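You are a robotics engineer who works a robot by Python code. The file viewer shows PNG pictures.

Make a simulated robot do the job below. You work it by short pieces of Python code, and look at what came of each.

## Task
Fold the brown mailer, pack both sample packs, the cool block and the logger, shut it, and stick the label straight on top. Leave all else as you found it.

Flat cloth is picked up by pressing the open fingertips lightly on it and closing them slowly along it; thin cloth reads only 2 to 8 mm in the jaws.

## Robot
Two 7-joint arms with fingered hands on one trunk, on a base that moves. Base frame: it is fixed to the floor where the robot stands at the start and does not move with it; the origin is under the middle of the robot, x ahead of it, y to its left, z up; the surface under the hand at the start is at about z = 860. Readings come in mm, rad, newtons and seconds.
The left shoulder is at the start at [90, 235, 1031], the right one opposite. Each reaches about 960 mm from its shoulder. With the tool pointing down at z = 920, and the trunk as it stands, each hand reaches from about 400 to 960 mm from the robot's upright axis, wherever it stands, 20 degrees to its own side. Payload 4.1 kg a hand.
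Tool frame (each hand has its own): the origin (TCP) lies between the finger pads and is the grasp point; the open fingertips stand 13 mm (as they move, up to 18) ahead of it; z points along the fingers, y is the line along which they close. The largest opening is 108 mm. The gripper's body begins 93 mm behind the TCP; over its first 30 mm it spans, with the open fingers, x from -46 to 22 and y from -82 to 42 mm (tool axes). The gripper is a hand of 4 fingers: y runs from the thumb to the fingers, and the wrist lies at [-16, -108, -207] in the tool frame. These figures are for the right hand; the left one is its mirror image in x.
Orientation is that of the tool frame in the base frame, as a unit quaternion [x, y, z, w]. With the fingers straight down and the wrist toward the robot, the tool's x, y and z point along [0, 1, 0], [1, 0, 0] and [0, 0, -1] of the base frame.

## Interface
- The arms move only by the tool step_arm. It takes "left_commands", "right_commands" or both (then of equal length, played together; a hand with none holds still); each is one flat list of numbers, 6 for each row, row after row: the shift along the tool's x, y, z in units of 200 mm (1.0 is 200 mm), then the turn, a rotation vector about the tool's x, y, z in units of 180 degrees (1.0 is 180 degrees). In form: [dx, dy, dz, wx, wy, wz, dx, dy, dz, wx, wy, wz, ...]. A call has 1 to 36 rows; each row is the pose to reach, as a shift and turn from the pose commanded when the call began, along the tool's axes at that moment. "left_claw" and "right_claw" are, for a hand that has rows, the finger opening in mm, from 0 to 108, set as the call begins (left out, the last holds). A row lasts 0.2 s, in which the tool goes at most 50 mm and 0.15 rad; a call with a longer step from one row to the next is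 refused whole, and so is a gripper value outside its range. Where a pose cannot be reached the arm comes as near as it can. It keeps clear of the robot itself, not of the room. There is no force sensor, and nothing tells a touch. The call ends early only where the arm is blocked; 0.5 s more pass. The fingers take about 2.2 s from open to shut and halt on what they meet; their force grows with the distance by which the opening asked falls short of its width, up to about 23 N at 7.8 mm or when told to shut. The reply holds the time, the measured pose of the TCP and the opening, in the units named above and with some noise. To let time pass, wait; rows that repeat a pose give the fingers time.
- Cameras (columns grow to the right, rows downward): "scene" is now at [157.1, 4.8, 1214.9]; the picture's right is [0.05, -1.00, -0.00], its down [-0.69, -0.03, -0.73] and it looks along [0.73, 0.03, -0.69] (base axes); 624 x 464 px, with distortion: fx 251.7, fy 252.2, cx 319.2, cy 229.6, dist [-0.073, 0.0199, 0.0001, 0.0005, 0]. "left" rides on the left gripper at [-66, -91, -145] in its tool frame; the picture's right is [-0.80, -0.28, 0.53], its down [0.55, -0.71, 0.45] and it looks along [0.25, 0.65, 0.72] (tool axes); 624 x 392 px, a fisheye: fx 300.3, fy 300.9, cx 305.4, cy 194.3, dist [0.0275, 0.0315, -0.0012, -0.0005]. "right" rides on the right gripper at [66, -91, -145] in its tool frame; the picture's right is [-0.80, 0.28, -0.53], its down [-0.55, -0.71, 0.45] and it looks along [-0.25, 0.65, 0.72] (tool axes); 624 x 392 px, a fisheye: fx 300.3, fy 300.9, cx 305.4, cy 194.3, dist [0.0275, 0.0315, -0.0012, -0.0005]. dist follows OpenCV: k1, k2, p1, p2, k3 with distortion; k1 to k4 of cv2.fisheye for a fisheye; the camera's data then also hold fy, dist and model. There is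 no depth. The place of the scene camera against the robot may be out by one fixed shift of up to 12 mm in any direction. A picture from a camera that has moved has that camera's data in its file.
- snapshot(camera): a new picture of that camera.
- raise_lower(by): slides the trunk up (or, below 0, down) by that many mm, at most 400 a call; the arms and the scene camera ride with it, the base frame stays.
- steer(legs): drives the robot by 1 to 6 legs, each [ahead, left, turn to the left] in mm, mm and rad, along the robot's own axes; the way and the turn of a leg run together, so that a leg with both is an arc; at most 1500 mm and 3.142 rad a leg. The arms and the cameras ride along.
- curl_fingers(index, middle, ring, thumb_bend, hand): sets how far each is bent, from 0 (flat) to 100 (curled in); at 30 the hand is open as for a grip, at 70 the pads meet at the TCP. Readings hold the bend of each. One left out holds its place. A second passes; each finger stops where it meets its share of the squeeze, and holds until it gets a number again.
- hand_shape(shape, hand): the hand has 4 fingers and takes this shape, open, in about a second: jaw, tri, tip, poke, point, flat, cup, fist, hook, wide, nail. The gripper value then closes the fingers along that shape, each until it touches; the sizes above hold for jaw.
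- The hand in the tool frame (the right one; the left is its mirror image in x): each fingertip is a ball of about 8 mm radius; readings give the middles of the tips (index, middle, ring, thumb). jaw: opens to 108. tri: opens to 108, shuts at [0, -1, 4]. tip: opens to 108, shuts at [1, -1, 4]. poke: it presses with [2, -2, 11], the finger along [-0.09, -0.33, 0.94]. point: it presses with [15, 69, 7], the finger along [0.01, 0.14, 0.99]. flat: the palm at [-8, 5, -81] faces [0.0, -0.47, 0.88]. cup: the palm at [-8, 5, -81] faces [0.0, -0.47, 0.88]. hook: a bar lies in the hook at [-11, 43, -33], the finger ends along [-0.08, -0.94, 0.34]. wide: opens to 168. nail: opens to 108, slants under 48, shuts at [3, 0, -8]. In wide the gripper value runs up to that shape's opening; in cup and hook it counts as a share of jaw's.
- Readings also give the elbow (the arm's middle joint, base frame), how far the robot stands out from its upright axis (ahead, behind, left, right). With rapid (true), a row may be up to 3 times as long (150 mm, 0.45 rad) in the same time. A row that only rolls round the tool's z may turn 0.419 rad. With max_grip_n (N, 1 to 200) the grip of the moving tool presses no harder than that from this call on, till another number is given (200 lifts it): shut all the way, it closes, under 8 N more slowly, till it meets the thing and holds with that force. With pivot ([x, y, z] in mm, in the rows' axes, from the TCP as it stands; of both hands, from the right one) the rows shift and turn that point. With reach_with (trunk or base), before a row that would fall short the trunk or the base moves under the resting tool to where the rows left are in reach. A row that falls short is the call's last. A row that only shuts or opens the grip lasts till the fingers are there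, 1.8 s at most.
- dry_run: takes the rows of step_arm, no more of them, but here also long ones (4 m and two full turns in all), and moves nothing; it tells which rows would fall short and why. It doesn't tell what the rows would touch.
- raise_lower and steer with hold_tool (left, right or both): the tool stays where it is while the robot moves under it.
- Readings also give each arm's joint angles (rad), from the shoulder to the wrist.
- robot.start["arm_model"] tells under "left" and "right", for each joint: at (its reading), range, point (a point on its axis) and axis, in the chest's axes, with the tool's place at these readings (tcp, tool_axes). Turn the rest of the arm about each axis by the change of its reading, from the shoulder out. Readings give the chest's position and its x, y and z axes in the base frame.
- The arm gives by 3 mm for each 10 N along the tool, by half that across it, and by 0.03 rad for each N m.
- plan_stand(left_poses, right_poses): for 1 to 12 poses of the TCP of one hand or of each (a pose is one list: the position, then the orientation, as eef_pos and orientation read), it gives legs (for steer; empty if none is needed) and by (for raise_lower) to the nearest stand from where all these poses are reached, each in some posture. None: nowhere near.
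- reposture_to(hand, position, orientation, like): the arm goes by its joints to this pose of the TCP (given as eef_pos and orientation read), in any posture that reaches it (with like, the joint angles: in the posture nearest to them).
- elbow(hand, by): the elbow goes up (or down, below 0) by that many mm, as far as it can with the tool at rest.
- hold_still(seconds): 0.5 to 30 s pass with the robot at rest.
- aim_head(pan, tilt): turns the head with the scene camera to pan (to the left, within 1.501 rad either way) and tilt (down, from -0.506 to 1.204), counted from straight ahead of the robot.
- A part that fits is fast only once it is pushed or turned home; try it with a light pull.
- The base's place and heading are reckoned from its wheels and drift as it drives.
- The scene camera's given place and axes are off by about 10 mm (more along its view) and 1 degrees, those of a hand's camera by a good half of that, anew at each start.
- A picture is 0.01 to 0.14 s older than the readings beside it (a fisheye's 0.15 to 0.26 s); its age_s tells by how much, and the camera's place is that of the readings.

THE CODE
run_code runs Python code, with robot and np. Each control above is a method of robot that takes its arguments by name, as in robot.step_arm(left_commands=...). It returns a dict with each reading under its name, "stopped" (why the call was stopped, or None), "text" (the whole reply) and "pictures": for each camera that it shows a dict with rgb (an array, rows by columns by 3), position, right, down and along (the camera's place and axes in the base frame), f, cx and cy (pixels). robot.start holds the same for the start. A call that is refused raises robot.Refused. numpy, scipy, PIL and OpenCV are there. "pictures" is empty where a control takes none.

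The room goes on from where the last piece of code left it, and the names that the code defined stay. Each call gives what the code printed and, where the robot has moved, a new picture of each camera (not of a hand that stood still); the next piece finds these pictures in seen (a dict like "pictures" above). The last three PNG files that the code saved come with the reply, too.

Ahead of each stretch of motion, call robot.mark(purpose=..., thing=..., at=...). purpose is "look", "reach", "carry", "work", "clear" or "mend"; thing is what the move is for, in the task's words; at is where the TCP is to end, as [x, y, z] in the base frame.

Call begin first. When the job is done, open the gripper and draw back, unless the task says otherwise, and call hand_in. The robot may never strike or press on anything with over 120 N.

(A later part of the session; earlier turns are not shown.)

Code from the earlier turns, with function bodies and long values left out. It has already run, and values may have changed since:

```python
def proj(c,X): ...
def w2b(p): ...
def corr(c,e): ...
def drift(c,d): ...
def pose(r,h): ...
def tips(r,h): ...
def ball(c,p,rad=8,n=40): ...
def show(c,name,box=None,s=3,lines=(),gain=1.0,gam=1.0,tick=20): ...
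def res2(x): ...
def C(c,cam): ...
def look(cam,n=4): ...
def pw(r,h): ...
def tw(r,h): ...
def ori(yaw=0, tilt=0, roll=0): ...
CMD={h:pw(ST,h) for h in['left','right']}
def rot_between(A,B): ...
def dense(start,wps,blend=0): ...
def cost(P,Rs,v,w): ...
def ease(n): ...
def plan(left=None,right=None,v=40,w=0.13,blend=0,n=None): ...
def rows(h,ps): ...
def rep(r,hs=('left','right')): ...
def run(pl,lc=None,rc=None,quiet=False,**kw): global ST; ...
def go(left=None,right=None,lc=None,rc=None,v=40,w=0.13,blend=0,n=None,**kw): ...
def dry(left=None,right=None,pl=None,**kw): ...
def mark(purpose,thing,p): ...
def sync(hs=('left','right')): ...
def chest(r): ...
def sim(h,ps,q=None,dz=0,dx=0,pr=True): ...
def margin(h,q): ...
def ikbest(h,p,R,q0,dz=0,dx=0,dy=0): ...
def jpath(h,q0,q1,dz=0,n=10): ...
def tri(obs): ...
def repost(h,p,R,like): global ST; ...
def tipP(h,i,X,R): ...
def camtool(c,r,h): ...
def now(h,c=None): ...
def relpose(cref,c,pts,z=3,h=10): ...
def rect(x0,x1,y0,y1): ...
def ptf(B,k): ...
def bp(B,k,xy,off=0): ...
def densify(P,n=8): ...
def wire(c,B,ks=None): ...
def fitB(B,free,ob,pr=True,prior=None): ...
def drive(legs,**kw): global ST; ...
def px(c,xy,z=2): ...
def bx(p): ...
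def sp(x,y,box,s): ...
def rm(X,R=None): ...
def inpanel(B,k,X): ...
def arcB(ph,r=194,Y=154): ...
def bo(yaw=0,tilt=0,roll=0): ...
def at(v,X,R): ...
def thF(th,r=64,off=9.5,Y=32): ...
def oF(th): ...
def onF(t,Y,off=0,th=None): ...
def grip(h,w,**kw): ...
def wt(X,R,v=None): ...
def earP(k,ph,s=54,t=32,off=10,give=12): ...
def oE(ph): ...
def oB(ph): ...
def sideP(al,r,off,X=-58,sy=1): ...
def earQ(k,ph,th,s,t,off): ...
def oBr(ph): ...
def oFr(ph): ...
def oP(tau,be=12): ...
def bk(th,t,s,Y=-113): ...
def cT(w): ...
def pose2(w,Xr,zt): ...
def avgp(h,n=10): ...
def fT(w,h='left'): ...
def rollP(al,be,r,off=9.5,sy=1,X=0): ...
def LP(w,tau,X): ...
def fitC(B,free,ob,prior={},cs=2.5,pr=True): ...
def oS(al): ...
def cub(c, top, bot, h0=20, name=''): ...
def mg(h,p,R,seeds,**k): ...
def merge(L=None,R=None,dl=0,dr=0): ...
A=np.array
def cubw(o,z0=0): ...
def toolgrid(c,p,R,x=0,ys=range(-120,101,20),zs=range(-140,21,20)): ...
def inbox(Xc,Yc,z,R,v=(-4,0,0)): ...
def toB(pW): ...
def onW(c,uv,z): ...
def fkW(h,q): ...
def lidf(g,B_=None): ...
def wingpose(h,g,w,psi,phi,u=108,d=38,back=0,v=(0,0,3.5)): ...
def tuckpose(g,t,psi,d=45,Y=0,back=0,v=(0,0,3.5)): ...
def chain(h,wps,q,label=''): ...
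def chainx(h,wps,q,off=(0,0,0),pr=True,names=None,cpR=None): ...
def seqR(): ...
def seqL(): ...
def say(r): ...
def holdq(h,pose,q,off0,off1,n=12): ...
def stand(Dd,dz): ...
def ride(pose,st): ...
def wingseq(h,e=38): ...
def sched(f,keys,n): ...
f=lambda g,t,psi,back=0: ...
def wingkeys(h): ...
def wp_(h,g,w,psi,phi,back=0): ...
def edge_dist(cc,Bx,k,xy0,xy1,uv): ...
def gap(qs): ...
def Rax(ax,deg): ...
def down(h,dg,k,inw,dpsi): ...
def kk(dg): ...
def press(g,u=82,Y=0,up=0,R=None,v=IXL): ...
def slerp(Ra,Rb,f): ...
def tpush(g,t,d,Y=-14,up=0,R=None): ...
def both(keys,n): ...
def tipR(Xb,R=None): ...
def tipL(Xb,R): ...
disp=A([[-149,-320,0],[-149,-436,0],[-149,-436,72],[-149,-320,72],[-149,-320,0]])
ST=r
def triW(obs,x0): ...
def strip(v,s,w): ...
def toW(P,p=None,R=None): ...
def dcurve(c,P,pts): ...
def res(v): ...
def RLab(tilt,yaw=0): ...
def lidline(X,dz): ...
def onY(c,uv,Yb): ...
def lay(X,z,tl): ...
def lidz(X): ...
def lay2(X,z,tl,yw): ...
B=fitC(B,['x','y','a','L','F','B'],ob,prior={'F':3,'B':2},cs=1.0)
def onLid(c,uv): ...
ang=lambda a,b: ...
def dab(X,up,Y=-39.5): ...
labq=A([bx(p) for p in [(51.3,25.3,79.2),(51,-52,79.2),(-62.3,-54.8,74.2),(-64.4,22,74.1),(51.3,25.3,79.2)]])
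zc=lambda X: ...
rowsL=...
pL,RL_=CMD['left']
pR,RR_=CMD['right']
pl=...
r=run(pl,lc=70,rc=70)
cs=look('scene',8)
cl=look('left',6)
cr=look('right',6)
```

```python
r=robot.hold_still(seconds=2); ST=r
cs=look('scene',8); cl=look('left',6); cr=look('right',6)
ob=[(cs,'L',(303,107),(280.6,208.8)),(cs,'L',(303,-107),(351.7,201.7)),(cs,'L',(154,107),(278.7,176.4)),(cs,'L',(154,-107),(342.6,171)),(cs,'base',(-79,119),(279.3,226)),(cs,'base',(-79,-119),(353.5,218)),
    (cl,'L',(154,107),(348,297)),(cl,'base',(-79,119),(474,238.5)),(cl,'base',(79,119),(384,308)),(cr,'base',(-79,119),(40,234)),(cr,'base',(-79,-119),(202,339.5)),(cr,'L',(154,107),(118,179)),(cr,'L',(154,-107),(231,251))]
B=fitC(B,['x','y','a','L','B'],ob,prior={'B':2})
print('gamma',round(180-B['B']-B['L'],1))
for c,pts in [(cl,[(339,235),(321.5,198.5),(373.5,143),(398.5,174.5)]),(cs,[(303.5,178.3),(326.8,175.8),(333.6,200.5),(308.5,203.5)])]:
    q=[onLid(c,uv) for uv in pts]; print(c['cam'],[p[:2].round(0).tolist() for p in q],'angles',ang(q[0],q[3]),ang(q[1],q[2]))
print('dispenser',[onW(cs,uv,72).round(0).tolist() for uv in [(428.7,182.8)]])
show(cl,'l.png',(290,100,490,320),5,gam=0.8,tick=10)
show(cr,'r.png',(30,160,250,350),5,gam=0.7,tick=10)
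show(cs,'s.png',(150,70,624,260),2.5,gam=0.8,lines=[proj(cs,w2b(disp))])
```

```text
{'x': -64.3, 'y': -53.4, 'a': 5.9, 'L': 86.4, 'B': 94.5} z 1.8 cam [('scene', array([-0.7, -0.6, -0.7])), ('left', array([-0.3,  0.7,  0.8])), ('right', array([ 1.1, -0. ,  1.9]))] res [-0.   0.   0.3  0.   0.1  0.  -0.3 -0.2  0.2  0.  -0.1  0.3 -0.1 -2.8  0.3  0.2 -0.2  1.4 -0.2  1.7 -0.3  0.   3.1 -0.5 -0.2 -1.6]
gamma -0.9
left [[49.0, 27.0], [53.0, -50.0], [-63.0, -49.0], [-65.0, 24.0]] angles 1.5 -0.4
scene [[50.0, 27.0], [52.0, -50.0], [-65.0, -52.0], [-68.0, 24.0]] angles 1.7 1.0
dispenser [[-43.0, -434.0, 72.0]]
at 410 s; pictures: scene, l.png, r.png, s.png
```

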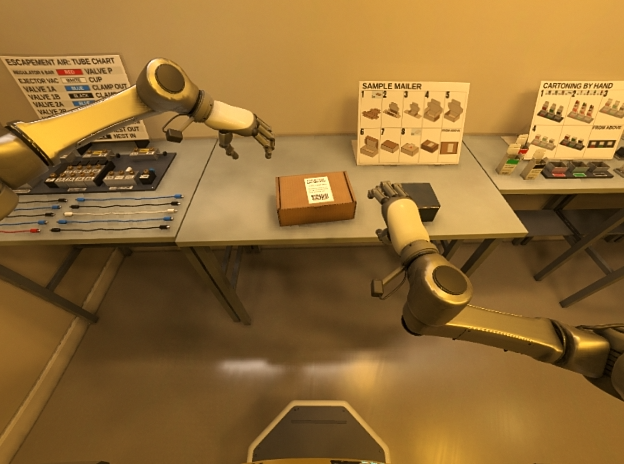

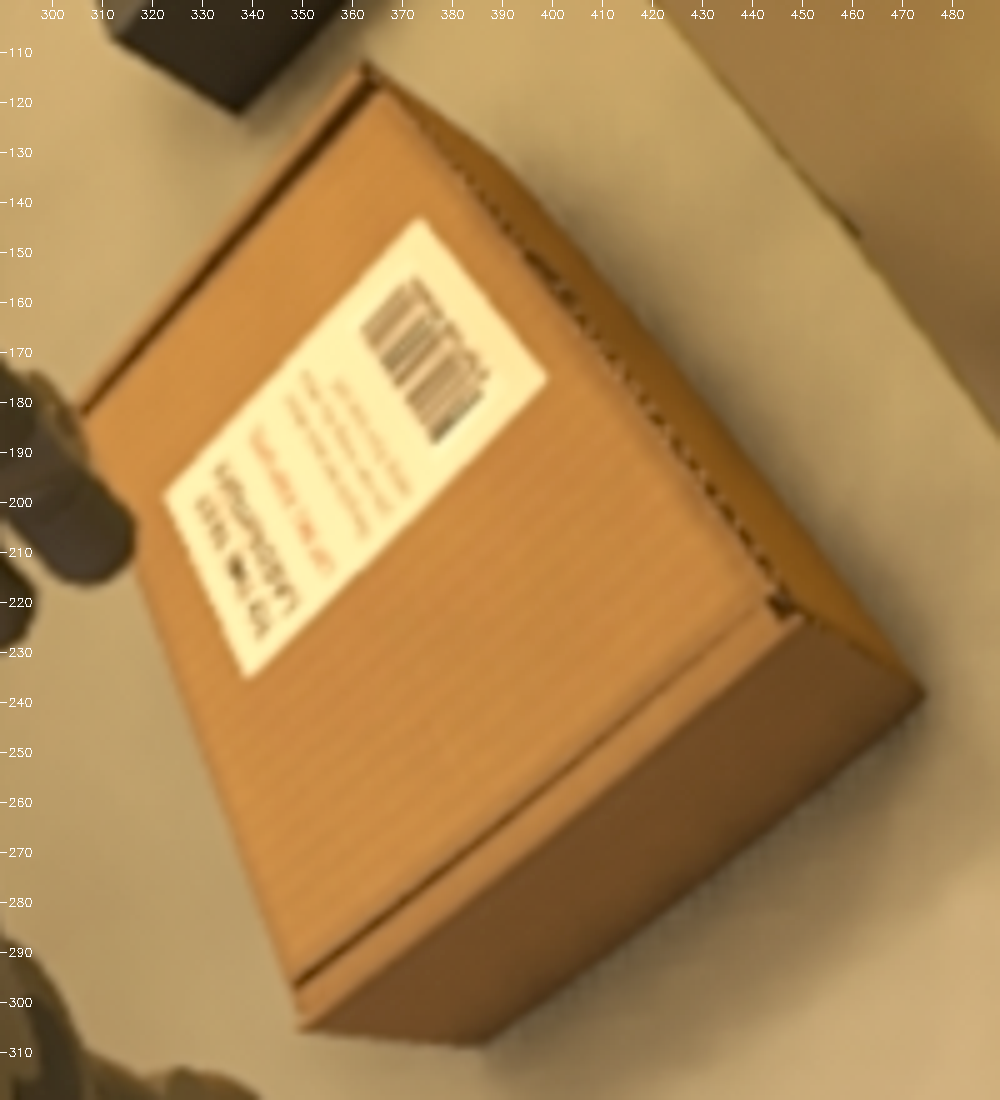

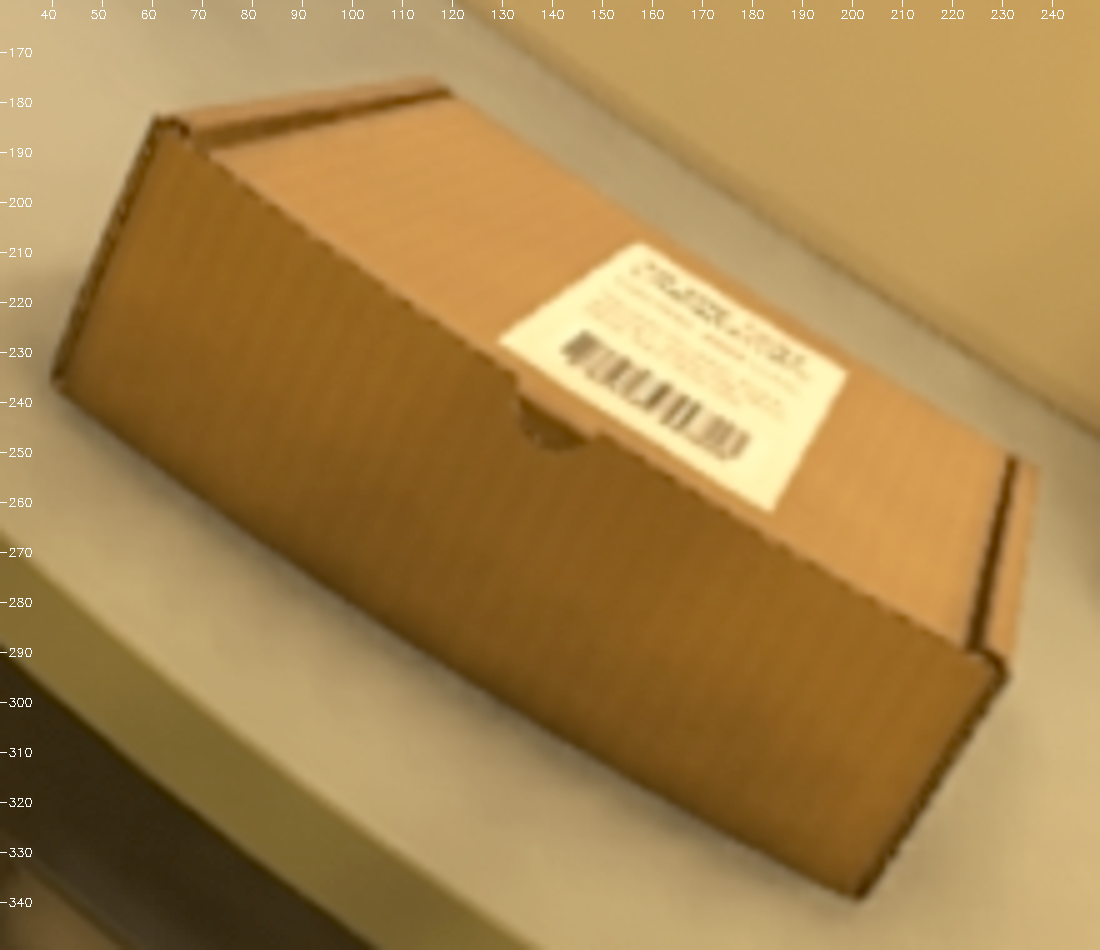

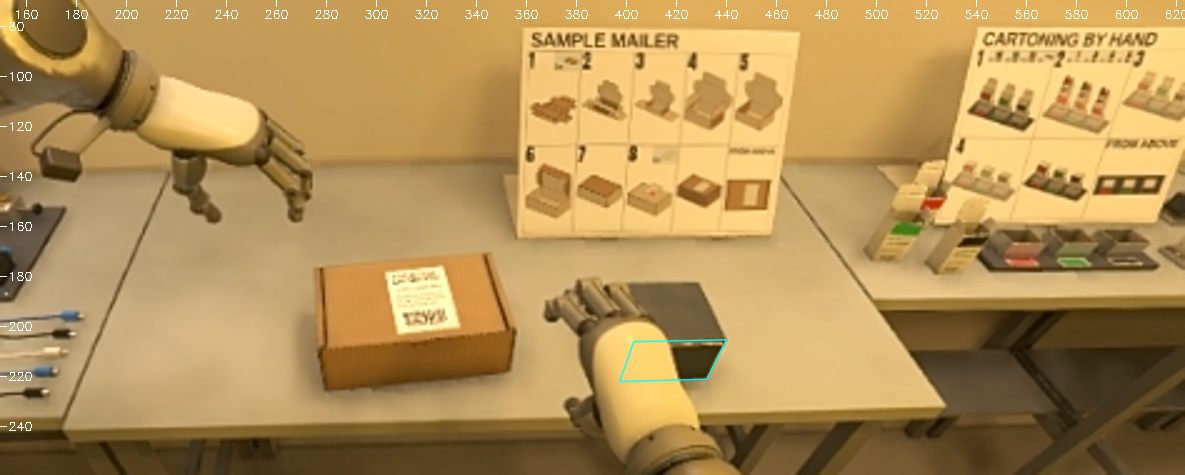

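Request:
hand_in()

```text
Handed in.
```

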